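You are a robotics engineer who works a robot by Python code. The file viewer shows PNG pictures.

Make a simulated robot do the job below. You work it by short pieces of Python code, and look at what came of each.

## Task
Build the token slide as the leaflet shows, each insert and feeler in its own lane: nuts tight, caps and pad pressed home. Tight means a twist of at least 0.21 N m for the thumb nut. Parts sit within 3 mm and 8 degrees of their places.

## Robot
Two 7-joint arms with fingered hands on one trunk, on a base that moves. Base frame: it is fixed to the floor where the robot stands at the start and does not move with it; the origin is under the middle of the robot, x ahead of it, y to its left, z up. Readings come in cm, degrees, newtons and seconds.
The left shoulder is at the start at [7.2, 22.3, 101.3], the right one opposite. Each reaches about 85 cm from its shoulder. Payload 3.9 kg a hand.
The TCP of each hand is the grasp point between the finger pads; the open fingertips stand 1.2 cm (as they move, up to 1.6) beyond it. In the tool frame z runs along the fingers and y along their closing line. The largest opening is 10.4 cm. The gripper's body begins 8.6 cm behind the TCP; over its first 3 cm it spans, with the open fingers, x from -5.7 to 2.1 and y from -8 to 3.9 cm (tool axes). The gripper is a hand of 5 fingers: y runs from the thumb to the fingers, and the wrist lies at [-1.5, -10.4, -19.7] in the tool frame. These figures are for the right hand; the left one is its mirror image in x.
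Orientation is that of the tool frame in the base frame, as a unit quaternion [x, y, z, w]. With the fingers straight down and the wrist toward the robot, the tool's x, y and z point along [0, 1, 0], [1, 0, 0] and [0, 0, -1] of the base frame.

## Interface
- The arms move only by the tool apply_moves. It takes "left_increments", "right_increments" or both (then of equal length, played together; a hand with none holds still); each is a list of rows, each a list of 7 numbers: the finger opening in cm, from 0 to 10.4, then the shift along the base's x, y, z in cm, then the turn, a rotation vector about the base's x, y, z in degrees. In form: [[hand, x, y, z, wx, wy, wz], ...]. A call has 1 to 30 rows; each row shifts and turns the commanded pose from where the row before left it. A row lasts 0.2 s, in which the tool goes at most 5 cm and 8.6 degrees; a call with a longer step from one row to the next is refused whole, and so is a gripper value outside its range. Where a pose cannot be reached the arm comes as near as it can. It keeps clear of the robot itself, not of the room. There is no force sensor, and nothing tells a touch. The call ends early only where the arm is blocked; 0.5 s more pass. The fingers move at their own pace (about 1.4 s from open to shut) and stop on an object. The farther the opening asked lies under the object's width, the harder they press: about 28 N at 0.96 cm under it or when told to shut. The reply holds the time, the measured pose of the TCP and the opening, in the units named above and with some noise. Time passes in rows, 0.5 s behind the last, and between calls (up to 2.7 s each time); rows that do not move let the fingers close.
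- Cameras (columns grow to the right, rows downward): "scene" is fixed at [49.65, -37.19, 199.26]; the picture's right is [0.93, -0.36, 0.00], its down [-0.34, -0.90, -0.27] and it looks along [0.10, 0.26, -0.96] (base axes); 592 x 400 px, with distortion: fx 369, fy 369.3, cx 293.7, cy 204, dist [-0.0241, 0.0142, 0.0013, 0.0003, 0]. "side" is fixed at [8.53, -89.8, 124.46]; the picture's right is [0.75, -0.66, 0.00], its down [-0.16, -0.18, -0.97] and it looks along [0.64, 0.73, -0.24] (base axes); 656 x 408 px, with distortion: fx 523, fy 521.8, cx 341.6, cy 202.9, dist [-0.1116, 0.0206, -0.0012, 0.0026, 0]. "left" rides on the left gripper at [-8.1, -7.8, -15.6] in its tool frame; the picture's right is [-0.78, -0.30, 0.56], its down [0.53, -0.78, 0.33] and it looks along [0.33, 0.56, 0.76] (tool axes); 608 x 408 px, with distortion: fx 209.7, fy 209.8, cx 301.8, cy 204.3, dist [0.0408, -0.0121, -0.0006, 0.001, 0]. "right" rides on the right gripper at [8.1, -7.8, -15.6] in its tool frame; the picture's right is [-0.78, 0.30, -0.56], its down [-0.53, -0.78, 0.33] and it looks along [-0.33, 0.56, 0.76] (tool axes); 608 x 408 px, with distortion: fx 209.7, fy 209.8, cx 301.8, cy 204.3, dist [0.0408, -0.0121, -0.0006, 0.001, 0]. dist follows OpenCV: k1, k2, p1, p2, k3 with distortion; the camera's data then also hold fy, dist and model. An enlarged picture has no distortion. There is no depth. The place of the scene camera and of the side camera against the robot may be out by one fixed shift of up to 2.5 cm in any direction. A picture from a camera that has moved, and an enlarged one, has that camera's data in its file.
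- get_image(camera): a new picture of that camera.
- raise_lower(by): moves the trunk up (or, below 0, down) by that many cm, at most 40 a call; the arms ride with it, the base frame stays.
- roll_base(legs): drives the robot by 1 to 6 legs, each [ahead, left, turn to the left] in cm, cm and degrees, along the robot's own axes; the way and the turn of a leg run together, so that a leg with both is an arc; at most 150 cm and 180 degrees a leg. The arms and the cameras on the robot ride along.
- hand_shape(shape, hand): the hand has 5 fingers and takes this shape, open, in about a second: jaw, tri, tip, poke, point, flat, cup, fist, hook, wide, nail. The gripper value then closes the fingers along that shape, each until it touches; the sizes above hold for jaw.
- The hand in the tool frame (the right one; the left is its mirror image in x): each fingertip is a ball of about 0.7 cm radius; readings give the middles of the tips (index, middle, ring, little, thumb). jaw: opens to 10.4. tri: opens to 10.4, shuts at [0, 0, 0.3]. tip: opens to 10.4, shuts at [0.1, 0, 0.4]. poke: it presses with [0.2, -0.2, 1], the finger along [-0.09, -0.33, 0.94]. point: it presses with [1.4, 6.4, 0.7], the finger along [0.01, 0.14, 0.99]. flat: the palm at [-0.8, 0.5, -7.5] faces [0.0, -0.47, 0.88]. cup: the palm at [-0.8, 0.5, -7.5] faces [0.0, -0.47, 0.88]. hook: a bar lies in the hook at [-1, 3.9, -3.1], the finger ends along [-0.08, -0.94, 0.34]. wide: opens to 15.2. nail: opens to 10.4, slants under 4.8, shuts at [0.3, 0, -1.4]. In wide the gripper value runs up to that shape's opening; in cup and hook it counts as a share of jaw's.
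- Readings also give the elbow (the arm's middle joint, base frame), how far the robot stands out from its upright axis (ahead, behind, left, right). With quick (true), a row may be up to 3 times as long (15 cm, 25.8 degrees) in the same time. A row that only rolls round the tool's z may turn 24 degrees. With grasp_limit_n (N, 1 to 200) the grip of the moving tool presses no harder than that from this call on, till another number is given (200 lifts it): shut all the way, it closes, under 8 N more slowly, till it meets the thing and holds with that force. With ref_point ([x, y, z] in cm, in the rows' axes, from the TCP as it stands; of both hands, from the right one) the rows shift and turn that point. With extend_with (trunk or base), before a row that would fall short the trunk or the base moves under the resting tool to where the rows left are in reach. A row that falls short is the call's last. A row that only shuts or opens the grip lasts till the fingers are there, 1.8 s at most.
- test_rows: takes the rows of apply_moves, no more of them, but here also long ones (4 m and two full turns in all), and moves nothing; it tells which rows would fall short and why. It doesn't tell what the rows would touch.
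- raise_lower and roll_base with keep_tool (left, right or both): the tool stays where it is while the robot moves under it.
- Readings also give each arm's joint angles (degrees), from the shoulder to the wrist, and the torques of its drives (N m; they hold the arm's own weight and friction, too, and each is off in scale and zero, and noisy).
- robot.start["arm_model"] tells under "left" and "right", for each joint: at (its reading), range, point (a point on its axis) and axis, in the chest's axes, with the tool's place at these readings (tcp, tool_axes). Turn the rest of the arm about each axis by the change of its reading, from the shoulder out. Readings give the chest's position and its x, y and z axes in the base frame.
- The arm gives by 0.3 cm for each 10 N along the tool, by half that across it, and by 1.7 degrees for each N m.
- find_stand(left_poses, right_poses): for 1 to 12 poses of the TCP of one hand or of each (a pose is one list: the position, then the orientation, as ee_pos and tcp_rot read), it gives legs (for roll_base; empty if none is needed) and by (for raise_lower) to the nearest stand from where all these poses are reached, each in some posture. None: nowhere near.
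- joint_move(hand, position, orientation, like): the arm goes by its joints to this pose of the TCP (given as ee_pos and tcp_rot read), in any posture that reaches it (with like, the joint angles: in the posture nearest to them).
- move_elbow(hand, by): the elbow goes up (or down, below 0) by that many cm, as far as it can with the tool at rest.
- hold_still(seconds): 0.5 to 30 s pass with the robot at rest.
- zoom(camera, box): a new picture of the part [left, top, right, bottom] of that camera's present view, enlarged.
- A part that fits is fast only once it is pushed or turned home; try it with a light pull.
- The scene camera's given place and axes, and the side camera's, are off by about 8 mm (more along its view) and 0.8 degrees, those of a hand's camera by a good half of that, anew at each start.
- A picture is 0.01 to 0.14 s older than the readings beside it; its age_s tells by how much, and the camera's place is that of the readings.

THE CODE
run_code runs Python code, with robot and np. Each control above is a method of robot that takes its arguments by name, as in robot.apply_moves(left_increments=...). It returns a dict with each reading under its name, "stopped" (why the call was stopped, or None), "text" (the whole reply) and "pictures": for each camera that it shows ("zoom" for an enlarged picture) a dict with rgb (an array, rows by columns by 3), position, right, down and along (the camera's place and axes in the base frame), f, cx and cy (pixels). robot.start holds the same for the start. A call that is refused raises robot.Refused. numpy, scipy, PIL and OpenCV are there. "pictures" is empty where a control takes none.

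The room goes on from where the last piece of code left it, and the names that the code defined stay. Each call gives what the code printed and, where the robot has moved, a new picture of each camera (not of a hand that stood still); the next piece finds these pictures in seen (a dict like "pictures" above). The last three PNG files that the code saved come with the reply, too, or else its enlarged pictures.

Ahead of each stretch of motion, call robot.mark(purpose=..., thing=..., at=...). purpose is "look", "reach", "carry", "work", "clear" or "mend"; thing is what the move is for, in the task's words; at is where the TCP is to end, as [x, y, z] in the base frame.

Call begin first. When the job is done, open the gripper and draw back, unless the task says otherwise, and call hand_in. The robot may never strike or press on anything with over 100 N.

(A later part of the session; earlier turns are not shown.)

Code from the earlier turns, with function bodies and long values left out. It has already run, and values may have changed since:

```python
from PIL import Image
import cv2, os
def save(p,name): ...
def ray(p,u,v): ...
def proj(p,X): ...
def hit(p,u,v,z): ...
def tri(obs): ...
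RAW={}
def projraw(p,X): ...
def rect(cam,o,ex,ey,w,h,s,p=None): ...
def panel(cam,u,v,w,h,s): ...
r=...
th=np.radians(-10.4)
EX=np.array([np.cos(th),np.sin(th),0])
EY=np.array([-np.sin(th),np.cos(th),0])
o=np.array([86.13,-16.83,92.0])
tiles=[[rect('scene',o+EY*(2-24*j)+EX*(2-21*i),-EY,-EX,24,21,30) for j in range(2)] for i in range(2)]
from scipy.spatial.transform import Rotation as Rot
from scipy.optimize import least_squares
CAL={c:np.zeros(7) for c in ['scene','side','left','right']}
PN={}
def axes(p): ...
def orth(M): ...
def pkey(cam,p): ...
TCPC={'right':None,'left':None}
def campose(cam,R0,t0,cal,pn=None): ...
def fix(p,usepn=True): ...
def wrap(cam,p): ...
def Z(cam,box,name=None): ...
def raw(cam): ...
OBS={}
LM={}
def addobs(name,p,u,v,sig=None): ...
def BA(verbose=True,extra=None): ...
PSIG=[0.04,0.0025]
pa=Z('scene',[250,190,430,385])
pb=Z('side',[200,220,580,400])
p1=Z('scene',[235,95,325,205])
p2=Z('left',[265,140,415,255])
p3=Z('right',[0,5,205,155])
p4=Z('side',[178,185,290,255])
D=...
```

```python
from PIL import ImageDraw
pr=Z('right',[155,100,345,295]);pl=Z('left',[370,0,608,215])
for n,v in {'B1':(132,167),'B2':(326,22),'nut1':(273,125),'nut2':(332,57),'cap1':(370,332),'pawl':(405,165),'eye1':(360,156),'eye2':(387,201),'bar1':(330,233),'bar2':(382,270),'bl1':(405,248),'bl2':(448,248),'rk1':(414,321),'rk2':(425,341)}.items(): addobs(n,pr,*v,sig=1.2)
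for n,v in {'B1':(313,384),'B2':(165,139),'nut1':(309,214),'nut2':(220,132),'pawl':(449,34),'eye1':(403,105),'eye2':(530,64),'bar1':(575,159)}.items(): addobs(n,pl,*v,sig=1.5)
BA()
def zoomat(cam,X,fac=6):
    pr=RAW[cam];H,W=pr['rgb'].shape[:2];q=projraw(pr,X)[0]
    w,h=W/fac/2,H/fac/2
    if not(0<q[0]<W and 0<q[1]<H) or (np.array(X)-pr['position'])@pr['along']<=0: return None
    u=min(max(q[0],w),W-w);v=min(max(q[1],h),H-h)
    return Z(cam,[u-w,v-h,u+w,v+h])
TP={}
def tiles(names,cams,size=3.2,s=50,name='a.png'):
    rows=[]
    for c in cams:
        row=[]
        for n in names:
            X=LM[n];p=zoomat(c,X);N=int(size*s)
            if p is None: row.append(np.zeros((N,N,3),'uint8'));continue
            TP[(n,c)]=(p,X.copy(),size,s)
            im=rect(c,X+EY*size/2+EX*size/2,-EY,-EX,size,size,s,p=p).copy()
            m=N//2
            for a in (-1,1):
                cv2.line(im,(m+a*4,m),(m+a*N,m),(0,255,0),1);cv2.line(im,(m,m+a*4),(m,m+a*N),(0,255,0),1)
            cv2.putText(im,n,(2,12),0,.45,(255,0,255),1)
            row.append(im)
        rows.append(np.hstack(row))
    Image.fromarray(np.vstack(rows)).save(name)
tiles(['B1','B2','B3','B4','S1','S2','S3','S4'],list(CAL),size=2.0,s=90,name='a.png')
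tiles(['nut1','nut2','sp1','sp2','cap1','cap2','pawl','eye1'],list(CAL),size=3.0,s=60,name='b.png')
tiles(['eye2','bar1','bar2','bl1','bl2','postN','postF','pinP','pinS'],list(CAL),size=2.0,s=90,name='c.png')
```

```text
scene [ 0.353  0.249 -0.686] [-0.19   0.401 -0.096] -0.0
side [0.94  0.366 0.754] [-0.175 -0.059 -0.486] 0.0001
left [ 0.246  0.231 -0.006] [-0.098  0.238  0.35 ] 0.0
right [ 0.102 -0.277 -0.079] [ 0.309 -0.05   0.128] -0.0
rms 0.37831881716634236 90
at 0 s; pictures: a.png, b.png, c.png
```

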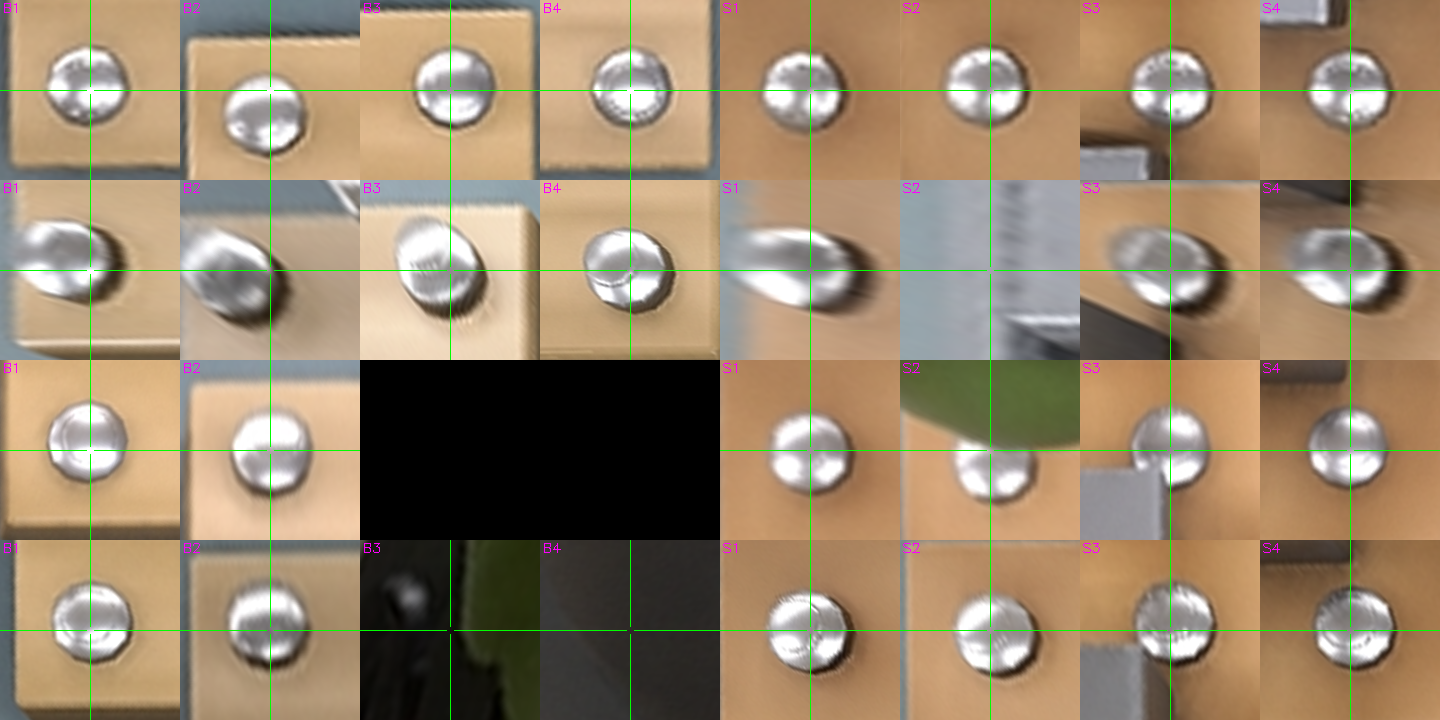

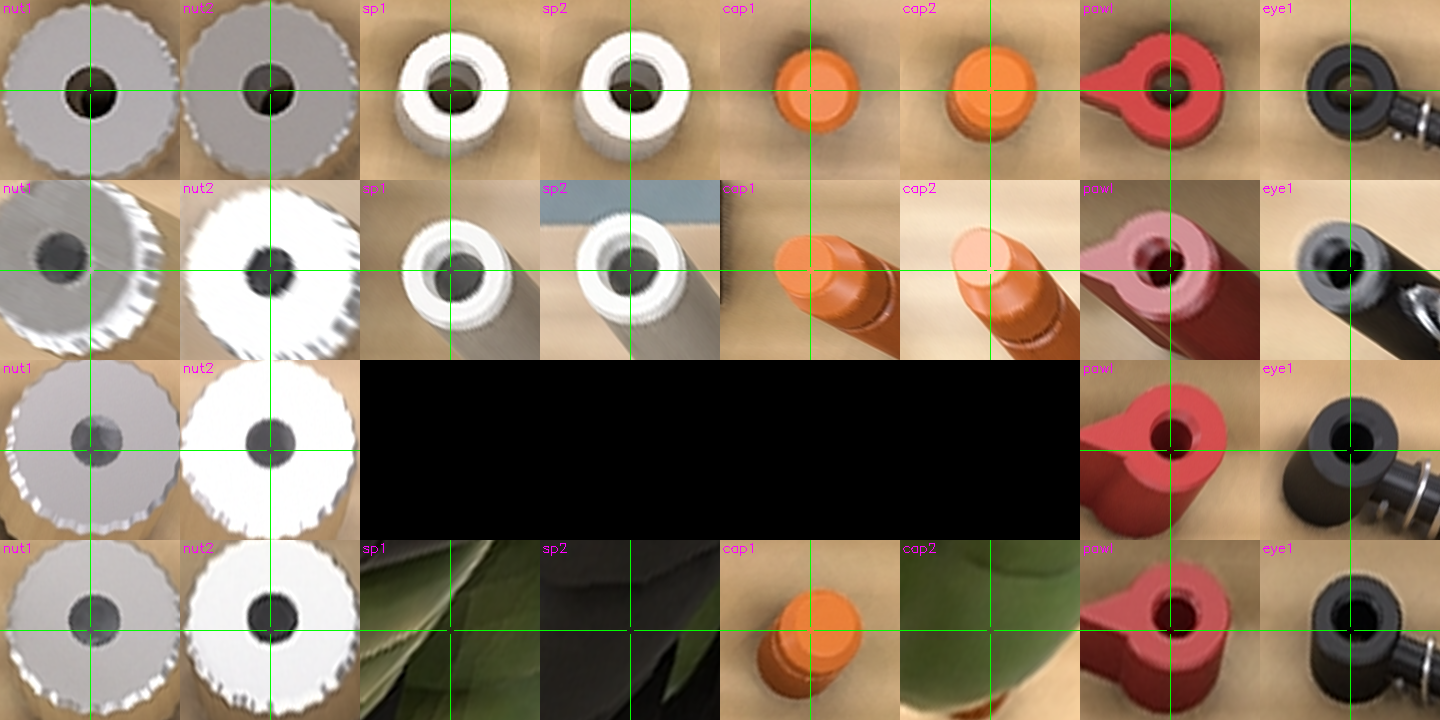

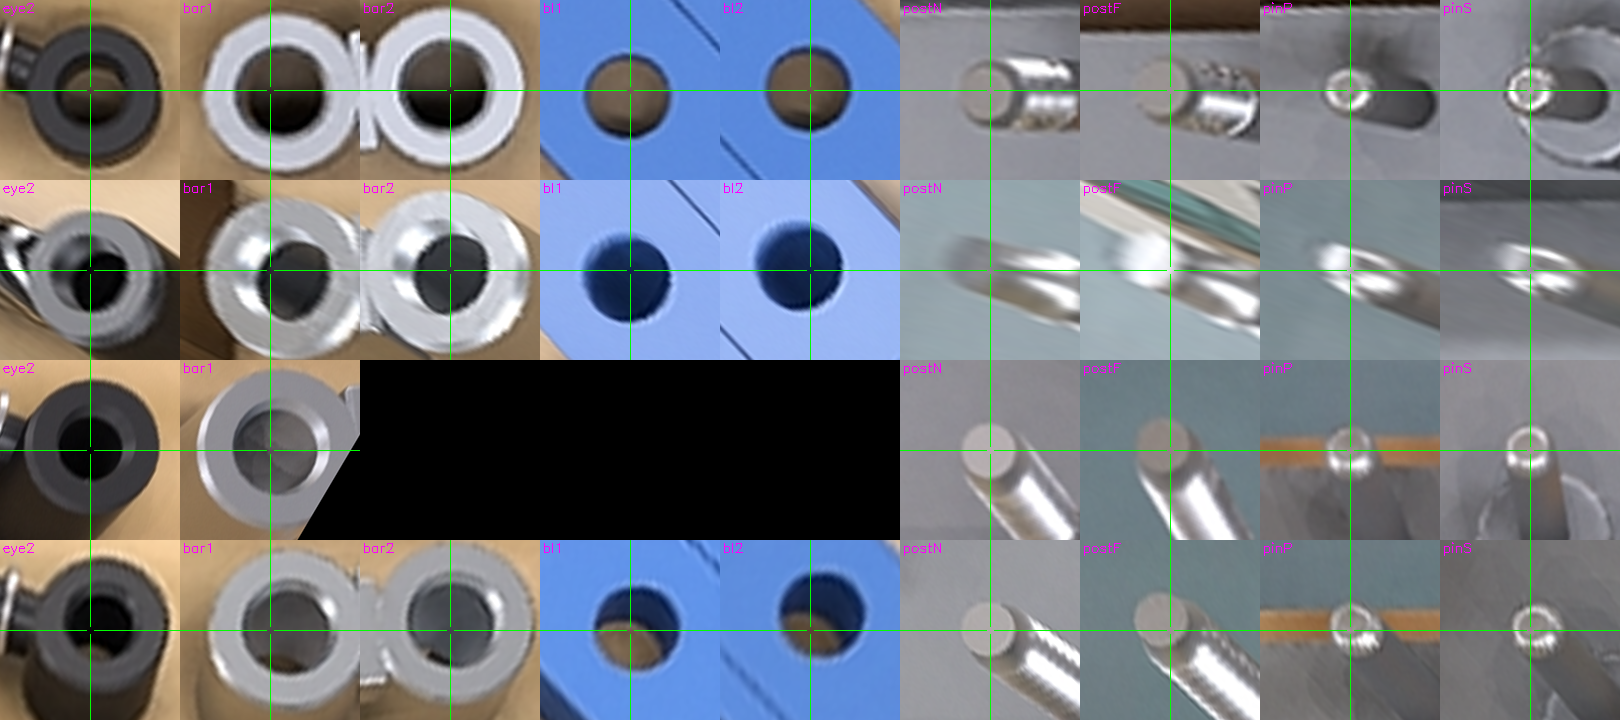

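```python
def pick(n,c,px,py,sig=0.7):
    p,X,size,s=TP[(n,c)];N=int(size*s)
    Y=X+EY*(size/2-(px%N)/s)+EX*(size/2-(py%N)/s)
    u,v=proj(p,Y); addobs(n,p,u,v,sig)
OBS.clear()
PK={'scene':dict(B1=(88,86),B2=(265,115),B3=(455,87),B4=(632,87),S1=(804,91),S2=(987,86),S3=(1171,88),S4=(1350,89),nut1=(91,92),nut2=(269,89),sp1=(454,86),sp2=(636,86),cap1=(815,90),cap2=(995,85),pawl=(1169,86),eye1=(1351,89),eye2=(94,90),bar1=(281,93),bar2=(446,86),bl1=(627,96),bl2=(808,88),postN=(985,93),postF=(1162,92),pinP=(1348,88),pinS=(1528,88)),
'side':dict(B1=(68,259),B2=(236,277),B3=(439,265),B4=(628,270),S1=(795,268),S3=(1162,267),S4=(1345,268),nut1=(61,258),nut2=(270,272),sp1=(456,273),sp2=(630,265),cap1=(804,265),cap2=(980,257),pawl=(1159,263),eye1=(1341,263),eye2=(92,275),bar1=(285,275),bar2=(444,265),bl1=(627,277),bl2=(799,266),postN=(975,263),postF=(1150,260)),
'left':dict(B1=(87,441),B2=(271,452),S1=(810,453),S2=(996,463),S3=(1171,447),S4=(1348,447),nut1=(96,441),nut2=(270,443),pawl=(1173,437),eye1=(1353,440),eye2=(92,445),bar1=(276,447),postN=(990,449),postF=(1164,446),pinP=(1349,446),pinS=(1528,446)),
'right':dict(B1=(92,622),B2=(267,624),S1=(809,632),S2=(996,635),S3=(1175,623),S4=(1355,626),nut1=(94,620),nut2=(272,618),cap1=(820,625),pawl=(1176,614),eye1=(1356,618),eye2=(98,623),bar1=(286,626),bar2=(453,620),bl1=(637,629),bl2=(822,615),postN=(989,628),postF=(1162,620),pinP=(1354,624),pinS=(1536,625))}
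for c in PK:
    for n,v in PK[c].items(): pick(n,c,*v)
def level(L,cal):
    e=[]
    for g in (['B1','B2','B3','B4'],['S1','S2','S3','S4'],['nut1','nut2'],['sp1','sp2'],['cap1','cap2'],['eye1','eye2'],['bar1','bar2'],['bl1','bl2'],['postN','postF']):
        z=np.array([L[n][2] for n in g if n in L]); e+=list((z-z.mean())/0.02)
    return np.array(e)
BA(extra=level)
# leaflet plane again
ps=Z('side',[240,90,390,240]); pc=Z('scene',[295,0,415,195])
C=np.array([tri([(ps,*a),(pc,*b)])[0] for a,b in zip([(273,22),(510,46),(340,395),(146,282)],[(316,14),(398,291),(252,381),(197,152)])])
ex=(C[1]-C[0]+C[2]-C[3]);ex/=np.linalg.norm(ex);ey=(C[3]-C[0]+C[2]-C[1]);ey/=np.linalg.norm(ey)
print(C)
def gray(im): 
    g=cv2.cvtColor(im,cv2.COLOR_RGB2GRAY).astype('float32'); return cv2.GaussianBlur(g,(0,0),1.5)
def match(ref,im):
    r=cv2.matchTemplate(gray(im),gray(ref),cv2.TM_CCOEFF_NORMED);_,m,_,(x,y)=cv2.minMaxLoc(r)
    if not(0<x<r.shape[1]-1 and 0<y<r.shape[0]-1): return 0,0,0
    dx=(r[y,x-1]-r[y,x+1])/2/(r[y,x-1]+r[y,x+1]-2*r[y,x]);dy=(r[y-1,x]-r[y+1,x])/2/(r[y-1,x]+r[y+1,x]-2*r[y,x])
    return m,x+dx-(r.shape[1]-1)/2,y+dy-(r.shape[0]-1)/2
TPL={}
def mktpl(n,cam,X,e1,e2,size=3.0,s=30):
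    p=zoomat(cam,X); TPL[n]=(rect(cam,X-e1*size/2-e2*size/2,e1,e2,size,size,s,p=p),e1,e2,size,s); LM[n]=X.copy(); addobs(n,p,*proj(p,X),0.5)
def findtpl(n,cam,marg=0.8,thr=0.8,sig=0.6):
    t,e1,e2,size,s=TPL[n];X=LM[n];p=zoomat(cam,X)
    if p is None: return None
    S=size+2*marg
    m,dx,dy=match(t,rect(cam,X-e1*S/2-e2*S/2,e1,e2,S+1e-6,S+1e-6,s,p=p))
    if m>thr: addobs(n,p,*proj(p,X+e1*dx/s+e2*dy/s),sig)
    return round(m,2),round(dx/s,2),round(dy/s,2)
for i,(u,v) in enumerate([(4,1.8),(20,1.8),(37,1.8),(5,8),(20,7),(36,8),(5,17.5),(20,17),(36,16),(5,26),(17,24),(28,25),(36,25)]):
    n='L%d'%i; mktpl(n,'side',C[0]+ex*u+ey*v,ex,ey)
    print(n,[findtpl(n,c) for c in ('scene','left','right')])
BA(extra=level)
for n in LM: print(n,LM[n])
Image.fromarray(np.zeros((8,8,3),'uint8')).save('a.png')
```

```text
scene [ 0.811  0.409 -0.676] [-0.074  0.12  -0.031] -0.0
side [0.903 0.756 0.612] [ 0.    -0.092 -0.492] 0.0001
left [ 0.248  0.264 -0.085] [-0.216  0.125  0.514] -0.0002
right [ 0.081 -0.331 -0.029] [ 0.217 -0.278  0.174] -0.0001
rms 0.28329146911699876 83
[[ 97.612  30.436 116.653]
 [ 90.201 -10.93  116.646]
 [ 75.244  -8.136  90.395]
 [ 82.206  32.237  91.165]]
L0 [(0.99, np.float32(0.23), np.float32(0.17)), (0.99, np.float32(0.21), np.float32(0.03)), None]
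L1 [(0.99, np.float32(0.4), np.float32(0.34)), (0.99, np.float32(0.47), np.float32(0.05)), None]
L2 [(0.99, np.float32(0.53), np.float32(0.53)), (0.73, np.float32(0.71), np.float32(0.08)), None]
L3 [(0.99, np.float32(0.18), np.float32(0.11)), (0.99, np.float32(0.13), np.float32(0.03)), None]
L4 [(0.99, np.float32(0.32), np.float32(0.26)), (0.99, np.float32(0.37), np.float32(0.04)), None]
L5 [(0.99, np.float32(0.43), np.float32(0.43)), (0.99, np.float32(0.59), np.float32(0.07)), (1.0, np.float32(0.47), np.float32(0.1))]
L6 [(0.98, np.float32(0.05), np.float32(-0.02)), (0.69, np.float32(0.01), np.float32(-0.01)), None]
L7 [(0.99, np.float32(0.19), np.float32(0.15)), (1.0, np.float32(0.2), np.float32(0.03)), None]
L8 [(0.99, np.float32(0.34), np.float32(0.32)), (0.99, np.float32(0.44), np.float32(0.05)), (1.0, np.float32(0.36), np.float32(0.08))]
L9 [(0.99, np.float32(-0.07), np.float32(-0.11)), (0, 0.0, 0.0), None]
L10 [(0.98, np.float32(0.05), np.float32(0.04)), (0.97, np.float32(0.06), np.float32(-0.02)), (0.98, np.float32(0.05), np.float32(-0.0))]
L11 [(0.99, np.float32(0.13), np.float32(0.14)), (0.99, np.float32(0.17), np.float32(0.01)), (1.0, np.float32(0.14), np.float32(0.03))]
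L12 [(0.99, np.float32(0.2), np.float32(0.2)), (0.99, np.float32(0.29), np.float32(0.03)), (0.98, np.float32(0.21), np.float32(0.05))]
scene [ 0.619  0.485 -0.691] [-0.033  0.222 -0.06 ] -0.0
side [0.906 0.757 0.584] [-0.002 -0.088 -0.494] 0.0
left [ 0.242  0.26  -0.081] [-0.222  0.127  0.513] -0.0001
right [ 0.082 -0.331 -0.026] [ 0.221 -0.28   0.173] -0.0001
rms 0.2626703808647836 124
B1 [ 50.049 -10.66   90.939]
B2 [ 86.827 -17.274  90.927]
B3 [ 79.155 -59.984  90.937]
B4 [ 42.353 -53.37   90.932]
nut1 [ 63.719 -19.835  92.37 ]
nut2 [ 80.129 -20.926  92.375]
sp1 [ 72.131 -50.905  92.24 ]
sp2 [ 77.343 -55.389  92.243]
cap1 [ 46.415 -42.538  92.149]
cap2 [ 69.628 -55.591  92.159]
pawl [ 71.966 -38.067  91.769]
eye1 [ 68.393 -31.545  91.736]
eye2 [ 64.293 -37.868  91.745]
bar1 [ 54.857 -32.624  92.246]
bar2 [ 54.373 -40.672  92.25 ]
bl1 [ 59.49  -42.88   91.458]
bl2 [ 63.817 -49.639  91.463]
rk1 [ 50.783 -47.872  92.007]
rk2 [ 49.429 -50.535  91.842]
S1 [60.8   24.824 91.374]
S2 [72.256 22.756 91.368]
S3 [67.185 -5.488 91.373]
S4 [55.736 -3.426 91.364]
postN [59.842  9.107 98.085]
postF [67.718  7.674 98.09 ]
pinP [66.853  2.555 94.963]
pinS [60.37  -2.906 94.918]
L0 [ 95.806  26.351 115.084]
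L1 [ 92.827  10.355 114.964]
L2 [ 89.687  -6.521 114.827]
L3 [ 92.585  25.942 109.737]
L4 [ 90.305  10.864 110.496]
L5 [ 86.86   -4.955 109.528]
L6 [ 87.938  26.861 101.549]
L7 [ 85.41   11.81  101.887]
L8 [ 82.963  -4.217 102.657]
L9 [83.757 27.685 94.193]
L10 [82.537 15.475 95.868]
L11 [80.027  4.592 94.942]
L12 [78.568 -3.369 94.898]
at 0 s; pictures: a.png
```

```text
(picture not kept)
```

```python
th=np.radians(-10.2)
EX=np.array([np.cos(th),np.sin(th),0]);EY=np.array([-np.sin(th),np.cos(th),0]);EZ=np.array([0,0,1.])
def setframe():
    global th,EX,EY,O
    d=(LM['B2']-LM['B1']+LM['B3']-LM['B4']); a1=np.arctan2(d[1],d[0])
    d=(LM['B1']-LM['B4']+LM['B2']-LM['B3']+LM['S1']-LM['S4']+LM['S2']-LM['S3']); a2=np.arctan2(d[1],d[0])-np.pi/2
    th=(a1+2*a2)/3
    EX=np.array([np.cos(th),np.sin(th),0]);EY=np.array([-np.sin(th),np.cos(th),0])
    O=(LM['postN']+LM['postF'])/2; O[2]=O[2]-8.09
setframe()
def W(a,b=None,z=None):
    if b is None: a,b,z=a
    return O+EX*a+EY*b+EZ*z
def L(X): 
    d=np.asarray(X)-O; return np.array([d@EX,d@EY,d[...,2]]).T
print(np.degrees(th),O)
for n in LM:
    if n[0]!='L': print(n,L(LM[n]))
def top(cam,a0,a1,b0,b1,z,s=50,grid=1.0,p=None):
    im=rect(cam,W(a1,b1,z),-EY,-EX,b1-b0,a1-a0,s,p=p).copy()
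    if grid:
        for a in np.arange(np.ceil(a0/grid)*grid,a1,grid):
            y=int(round((a1-a)*s)); cv2.line(im,(0,y),(8,y),(0,255,0),1); cv2.putText(im,'%g'%round(a,2),(9,y+4),0,.4,(0,255,0),1)
            for b in np.arange(np.ceil(b0/grid)*grid,b1,grid):
                x=int(round((b1-b)*s)); cv2.circle(im,(x,y),1,(0,255,0),-1)
        for b in np.arange(np.ceil(b0/grid)*grid,b1,grid):
            x=int(round((b1-b)*s)); cv2.line(im,(x,0),(x,8),(0,255,0),1); cv2.putText(im,'%g'%round(b,2),(x-6,20),0,.4,(0,255,0),1)
    return im
def sv(im,name='a.png'): Image.fromarray(im).save(name)
q1=zoomat('left',W(0,-8,3));q2=zoomat('side',W(0,-8,3));q3=zoomat('left',W(0,6,3))
save(q1,'a.png');save(q2,'b.png');save(q3,'c.png')
```

```text
-10.18901041204266 [63.78   8.39  89.998]
B1 [-10.145 -21.179   0.941]
B2 [ 27.223 -21.183   0.929]
B3 [ 27.227 -64.576   0.939]
B4 [-10.164 -64.577   0.934]
nut1 [  4.933 -27.791   2.373]
nut2 [ 21.277 -25.963   2.377]
sp1 [ 18.709 -56.883   2.242]
sp2 [ 24.631 -60.374   2.246]
cap1 [ -8.082 -53.197   2.151]
cap2 [ 17.074 -61.938   2.161]
pawl [ 16.275 -44.277   1.771]
eye1 [ 11.605 -38.489   1.738]
eye2 [  8.688 -45.438   1.748]
bar1 [ -1.527 -41.947   2.248]
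bar2 [ -0.58  -49.953   2.253]
bl1 [  4.847 -51.221   1.461]
bl2 [ 10.302 -57.108   1.465]
rk1 [ -2.84  -57.674   2.01 ]
rk2 [ -3.701 -60.535   1.845]
S1 [-5.84  15.647  1.377]
S2 [ 5.801 15.638  1.371]
S3 [  5.807 -13.057   1.375]
S4 [ -5.827 -13.053   1.366]
postN [-4.003  0.009  8.088]
postF [ 4.003 -0.009  8.092]
pinP [ 4.057 -5.2    4.966]
pinS [ -1.358 -11.721   4.92 ]
at 0 s; pictures: a.png, b.png, c.png
```

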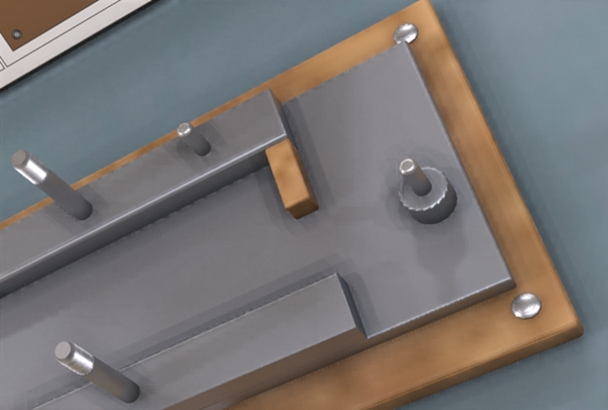

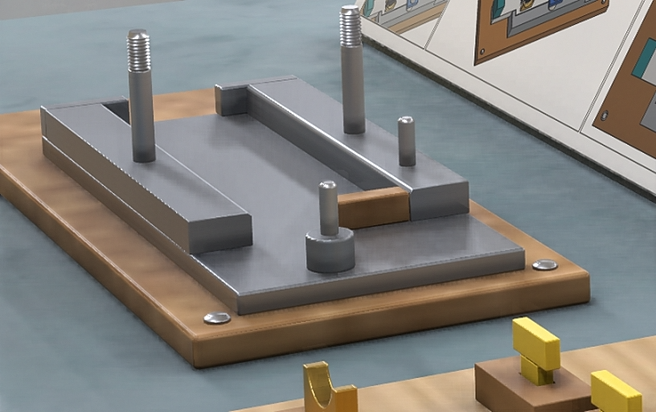

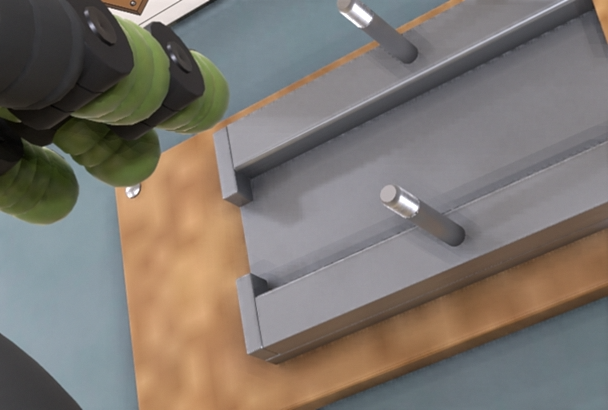

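```python
def T(name,*obs):
    X,e=tri(obs);print(name,L(X),[tuple(x) for x in e]);return L(X)
T('nearrail top outer end',(q1,359,329),(q2,188,222))
T('nearrail top inner end',(q1,337,272),(q2,252,213))
T('nearrail bot outer end',(q1,367,340),(q2,190,254))
T('farrail top outer end',(q1,271,90),(q2,469,181))
T('farrail top inner end',(q1,289,135),(q2,411,191))
T('plate corner near',(q1,514,283),(q2,239,294))
T('plate corner far',(q1,404,42),(q2,523,249))
T('postN foot',(q1,128,389),(q2,144,159))
T('boss top',(q1,424,190),(q2,330,234))
T('stop top',(q1,311,197),(q2,339,203))
T('lug far inner front',(q3,224,198),(q2,216,85))
T('lug near outer front',(q3,247,353),(q2,41,108))
T('board corner',(q1,582,330),(q2,195,341))
sv(np.vstack([top('scene',-6,6,-13,11,3.0,50),top('left',-6,6,-13,11,3.0,50)]),'a.png')
sv(np.vstack([top('scene',19,27,-54,-29,2.8,50),top('right',19,27,-54,-29,2.8,50),top('side',19,27,-54,-29,2.8,50)]),'b.png')
```

```text
nearrail top outer end [-5.16  -8.27   3.232] [(np.float64(-0.5), np.float64(-1.7)), (np.float64(-1.5), np.float64(0.8))]
nearrail top inner end [-2.898 -8.229  3.206] [(np.float64(-0.4), np.float64(-1.6)), (np.float64(-1.4), np.float64(0.8))]
nearrail bot outer end [-5.108 -8.173  2.071] [(np.float64(-0.4), np.float64(-1.4)), (np.float64(-1.3), np.float64(0.6))]
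farrail top outer end [ 5.088 -8.243  3.214] [(np.float64(-0.5), np.float64(-1.6)), (np.float64(-1.4), np.float64(1.1))]
farrail top inner end [ 2.911 -8.289  3.194] [(np.float64(-0.2), np.float64(-0.5)), (np.float64(-0.4), np.float64(0.3))]
plate corner near [ -5.14  -13.042   2.001] [(np.float64(-0.9), np.float64(-3.4)), (np.float64(-3.1), np.float64(1.6))]
plate corner far [  5.08  -12.939   1.99 ] [(np.float64(-0.1), np.float64(-0.5)), (np.float64(-0.4), np.float64(0.3))]
postN foot [-3.95   0.045  3.307] [(np.float64(0.3), np.float64(1.3)), (np.float64(1.2), np.float64(-0.6))]
boss top [ -1.419 -11.75    3.171] [(np.float64(-0.4), np.float64(-1.4)), (np.float64(-1.3), np.float64(0.8))]
stop top [ 0.237 -8.255  3.122] [(np.float64(-0.3), np.float64(-1.1)), (np.float64(-1.0), np.float64(0.6))]
lug far inner front [1.91  9.573 3.21 ] [(np.float64(-0.1), np.float64(-0.4)), (np.float64(-0.4), np.float64(0.2))]
lug near outer front [-5.015  9.679  3.137] [(np.float64(0.0), np.float64(0.2)), (np.float64(0.2), np.float64(-0.1))]
board corner [ -7.066 -14.227   1.066] [(np.float64(-1.0), np.float64(-3.8)), (np.float64(-3.5), np.float64(1.7))]
at 0 s; pictures: a.png, b.png
```

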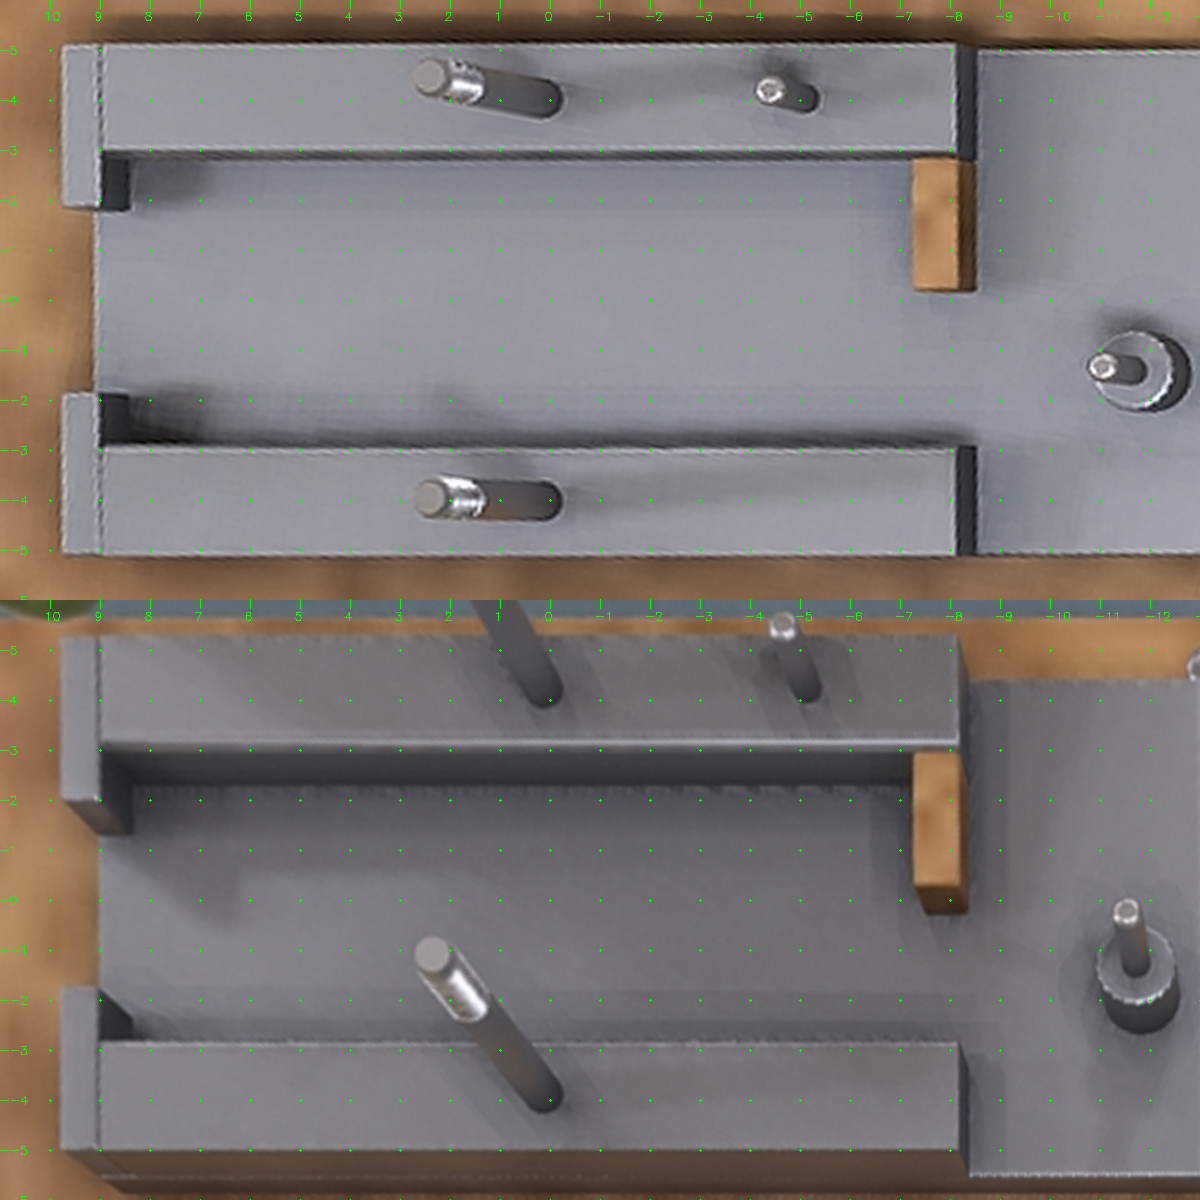

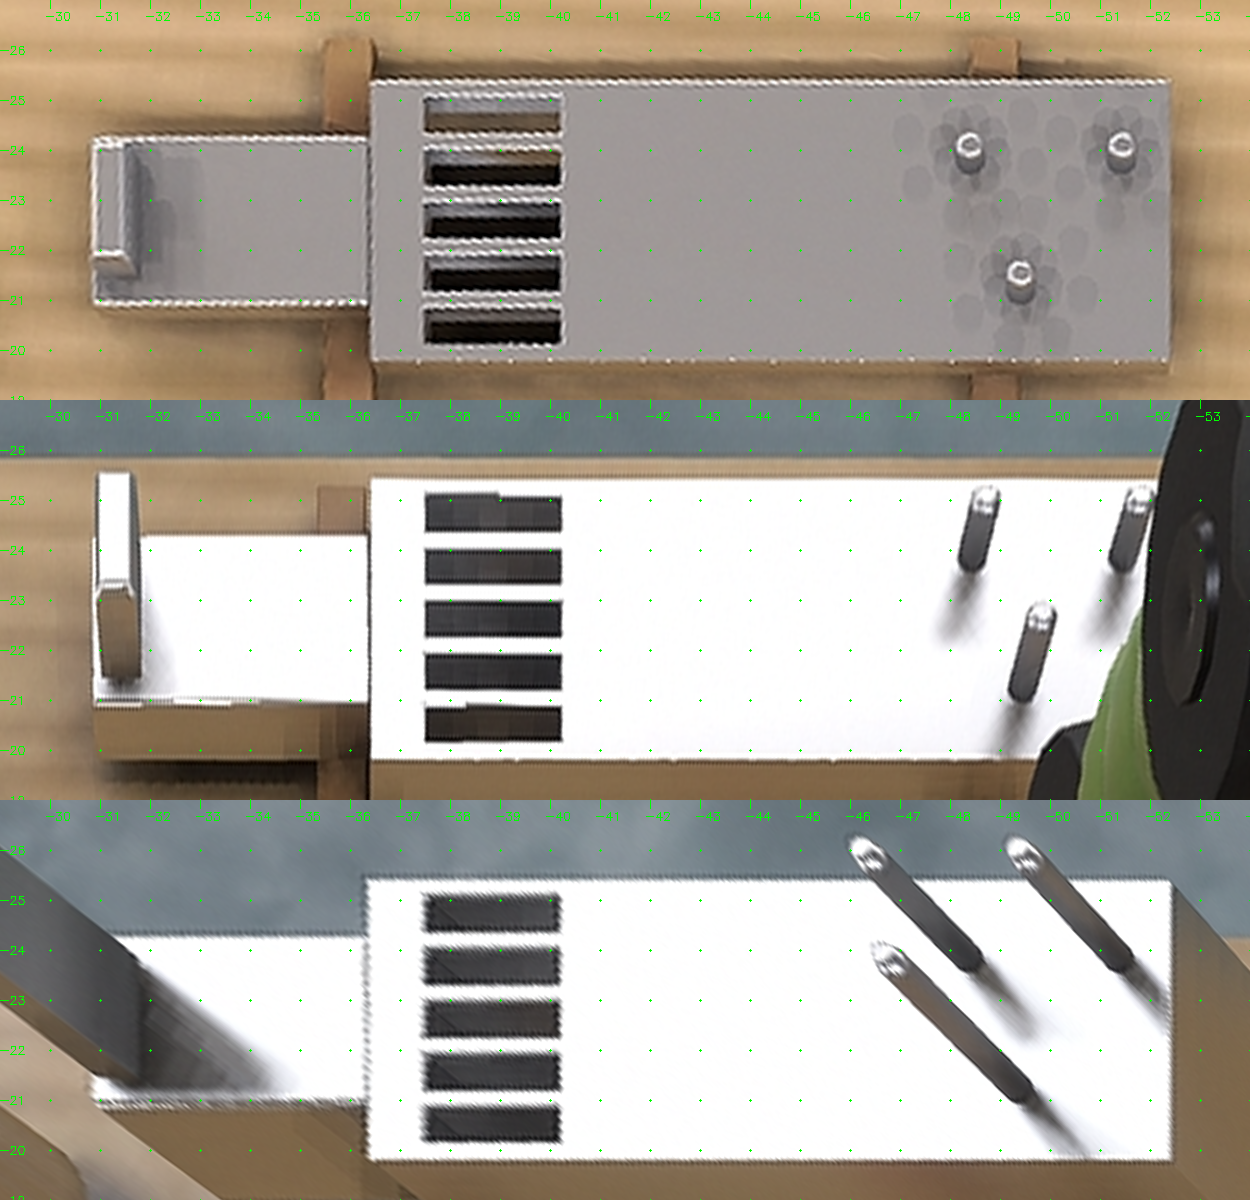

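```python
R0=np.array([[0,1,0],[1,0,0],[0,0,-1.]]).T
def RT(yaw):  # yaw in the work frame: 0 = fingers on +a side, 90 = fingers on +b side
    return Rot.from_euler('z',np.degrees(th)+yaw,degrees=True).as_matrix()@R0
def pose(a,b,z,yaw): return list(np.round(W(a,b,z),2))+list(np.round(Rot.from_matrix(RT(yaw)).as_quat(),4))
P=[pose(22.6,-42,3,0),pose(0,3.3,4,0),pose(-6.5,-26,3,90),pose(-6.5,-47,3,90),pose(0,6.3,5,90),pose(0,14,5,0),pose(24.6,-60,2,0),pose(21.3,-26,2,0),pose(4,0,9,-20),pose(4,0,9,100),pose(-4,0,15,100),pose(-8,-53,2,45)]
P=[[float(x) for x in p] for p in P]
r=robot.find_stand(right_poses=P);print(r['text'])
for p in P:
    r=robot.find_stand(right_poses=[p]);print(p[:3],r['text'])
u1=zoomat('side',W(-4,-33,2));u2=zoomat('right',W(-4,-33,2))
save(u1,'a.png');save(u2,'b.png')
sv(np.vstack([top('scene',-8,2,-52,-22,3.2,45),top('right',-8,2,-52,-22,3.2,45)]),'c.png')
```

```text
legs: [[15.0, 0.0, 0.0], [0.0, 0.0, 15.0]]
by: 0.0
[78.59, -36.95, 93.0] legs: [[15.0, 0.0, 0.0]]
by: 0.0
[64.36, 11.64, 94.0] legs: [[7.5, 7.5, 0.0]]
by: 0.0
[52.78, -16.05, 93.0] legs: []
by: 0.0
[49.07, -36.72, 93.0] legs: []
by: 0.0
[64.89, 14.59, 95.0] legs: [[15.0, 7.5, 0.0]]
by: 0.0
[66.26, 22.17, 95.0] legs: [[22.5, 7.5, 0.0]]
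by: 0.0
[77.38, -55.01, 92.0] legs: [[15.0, -15.0, 0.0]]
by: 0.0
[80.14, -20.97, 92.0] legs: [[15.0, 0.0, 0.0]]
by: 0.0
[67.72, 7.68, 99.0] legs: [[7.5, 15.0, 0.0]]
by: 0.0
[67.72, 7.68, 99.0] legs: [[15.0, 15.0, 0.0]]
by: 0.0
[59.84, 9.1, 105.0] legs: [[15.0, 0.0, 0.0]]
by: 0.0
[46.53, -42.36, 92.0] legs: []
by: 0.0
at 0 s; pictures: scene, side, a.png, b.png, c.png
```

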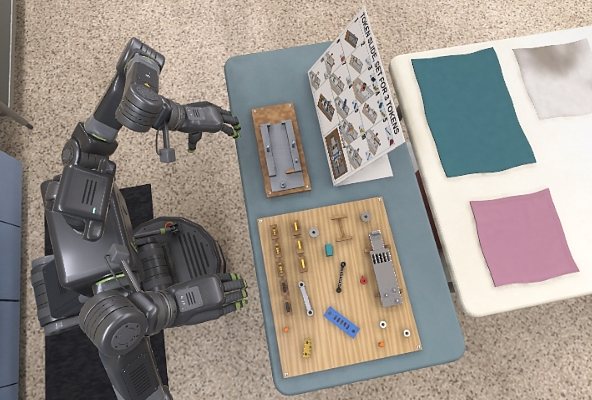

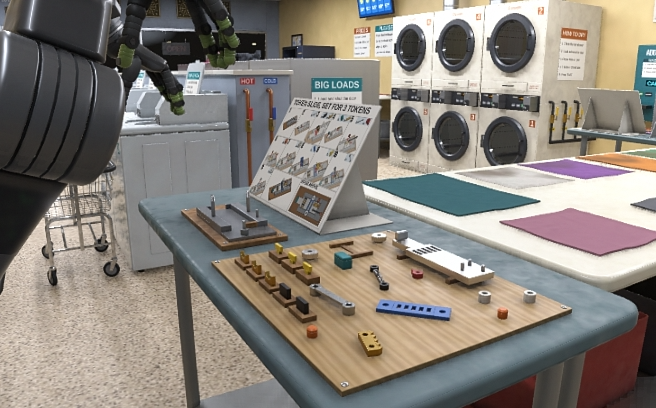

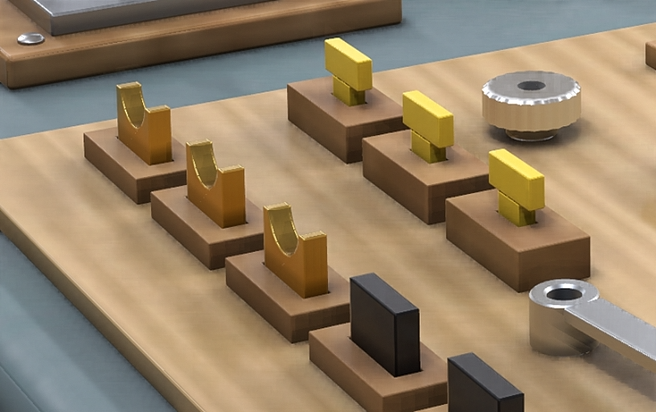

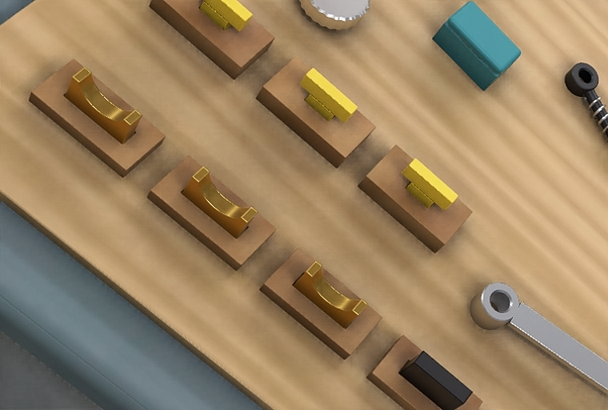

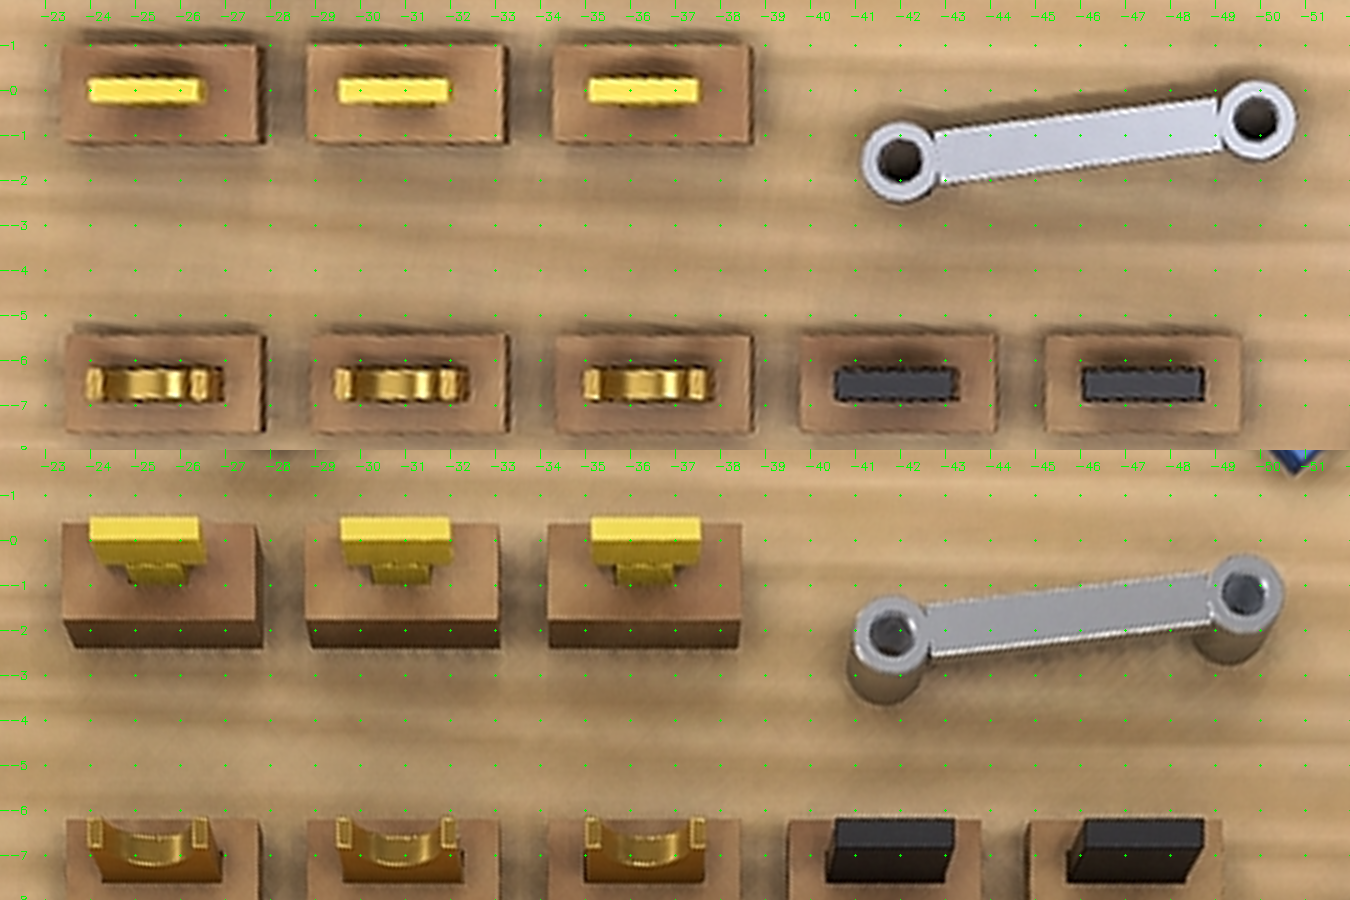

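```python
v1=Z('right',[0,60,300,400],'a.png'); v2=Z('left',[260,170,608,408],'b.png'); v3=Z('scene',[20,120,300,400],'c.png')
AM=robot.start['arm_model']
def fk(side,q,full=False):
    m=AM[side];R=np.eye(3);t=np.zeros(3);pts=[];axs=[]
    for i in range(7):
        a=np.array(m['axis'][i]);a=a/np.linalg.norm(a);p=np.array(m['point'][i])
        pts.append(R@p+t);axs.append(R@a)
        Ri=Rot.from_rotvec(a*np.radians(q[i]-m['at'][i])).as_matrix()
        t=t+R@(p-Ri@p);R=R@Ri
    X=R@np.array(m['tcp'])+t;Rt=R@orth(np.array(m['tool_axes']).T)
    return (X,Rt,np.array(pts),np.array(axs)) if full else (X,Rt)
S=robot.start
CH=(np.array(S['chest position']),orth(np.array(S['chest axes']).T))
X,Rt=fk('right',S['right_joint angles']);print(CH[0]+CH[1]@X,CH[1]@Rt)
def ik(side,X,R,ch,q0):
    Xc=ch[1].T@(X-ch[0]);Rc=ch[1].T@R;rg=np.array(AM[side]['range'],float)
    mid=rg.mean(1);hw=(rg[:,1]-rg[:,0])/2
    def f(q):
        x,r=fk(side,q);return np.r_[(x-Xc),Rot.from_matrix(r@Rc.T).as_rotvec()*30,0.05*((q-mid)/hw)**5]
    s=least_squares(f,np.clip(q0,rg[:,0]+1,rg[:,1]-1),bounds=(rg[:,0],rg[:,1]),x_scale=30)
    return s.x,np.linalg.norm(s.fun[:6])
print(fk('right',S['right_joint angles'],True)[2]@CH[1].T+CH[0])
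```

```text
[ 33.53  -29.243 125.589] [[ 0.002  1.     0.02 ]
 [ 1.    -0.002 -0.003]
 [-0.003  0.02  -1.   ]]
[[  7.266 -15.339 101.368]
 [  7.266 -22.289 101.36 ]
 [  9.472 -30.18  106.79 ]
 [ 15.106 -47.402 120.994]
 [ 17.835 -43.12  129.472]
 [ 22.679 -30.664 145.098]
 [ 26.076 -30.682 140.774]]
at 0 s; pictures: a.png, b.png, c.png
```

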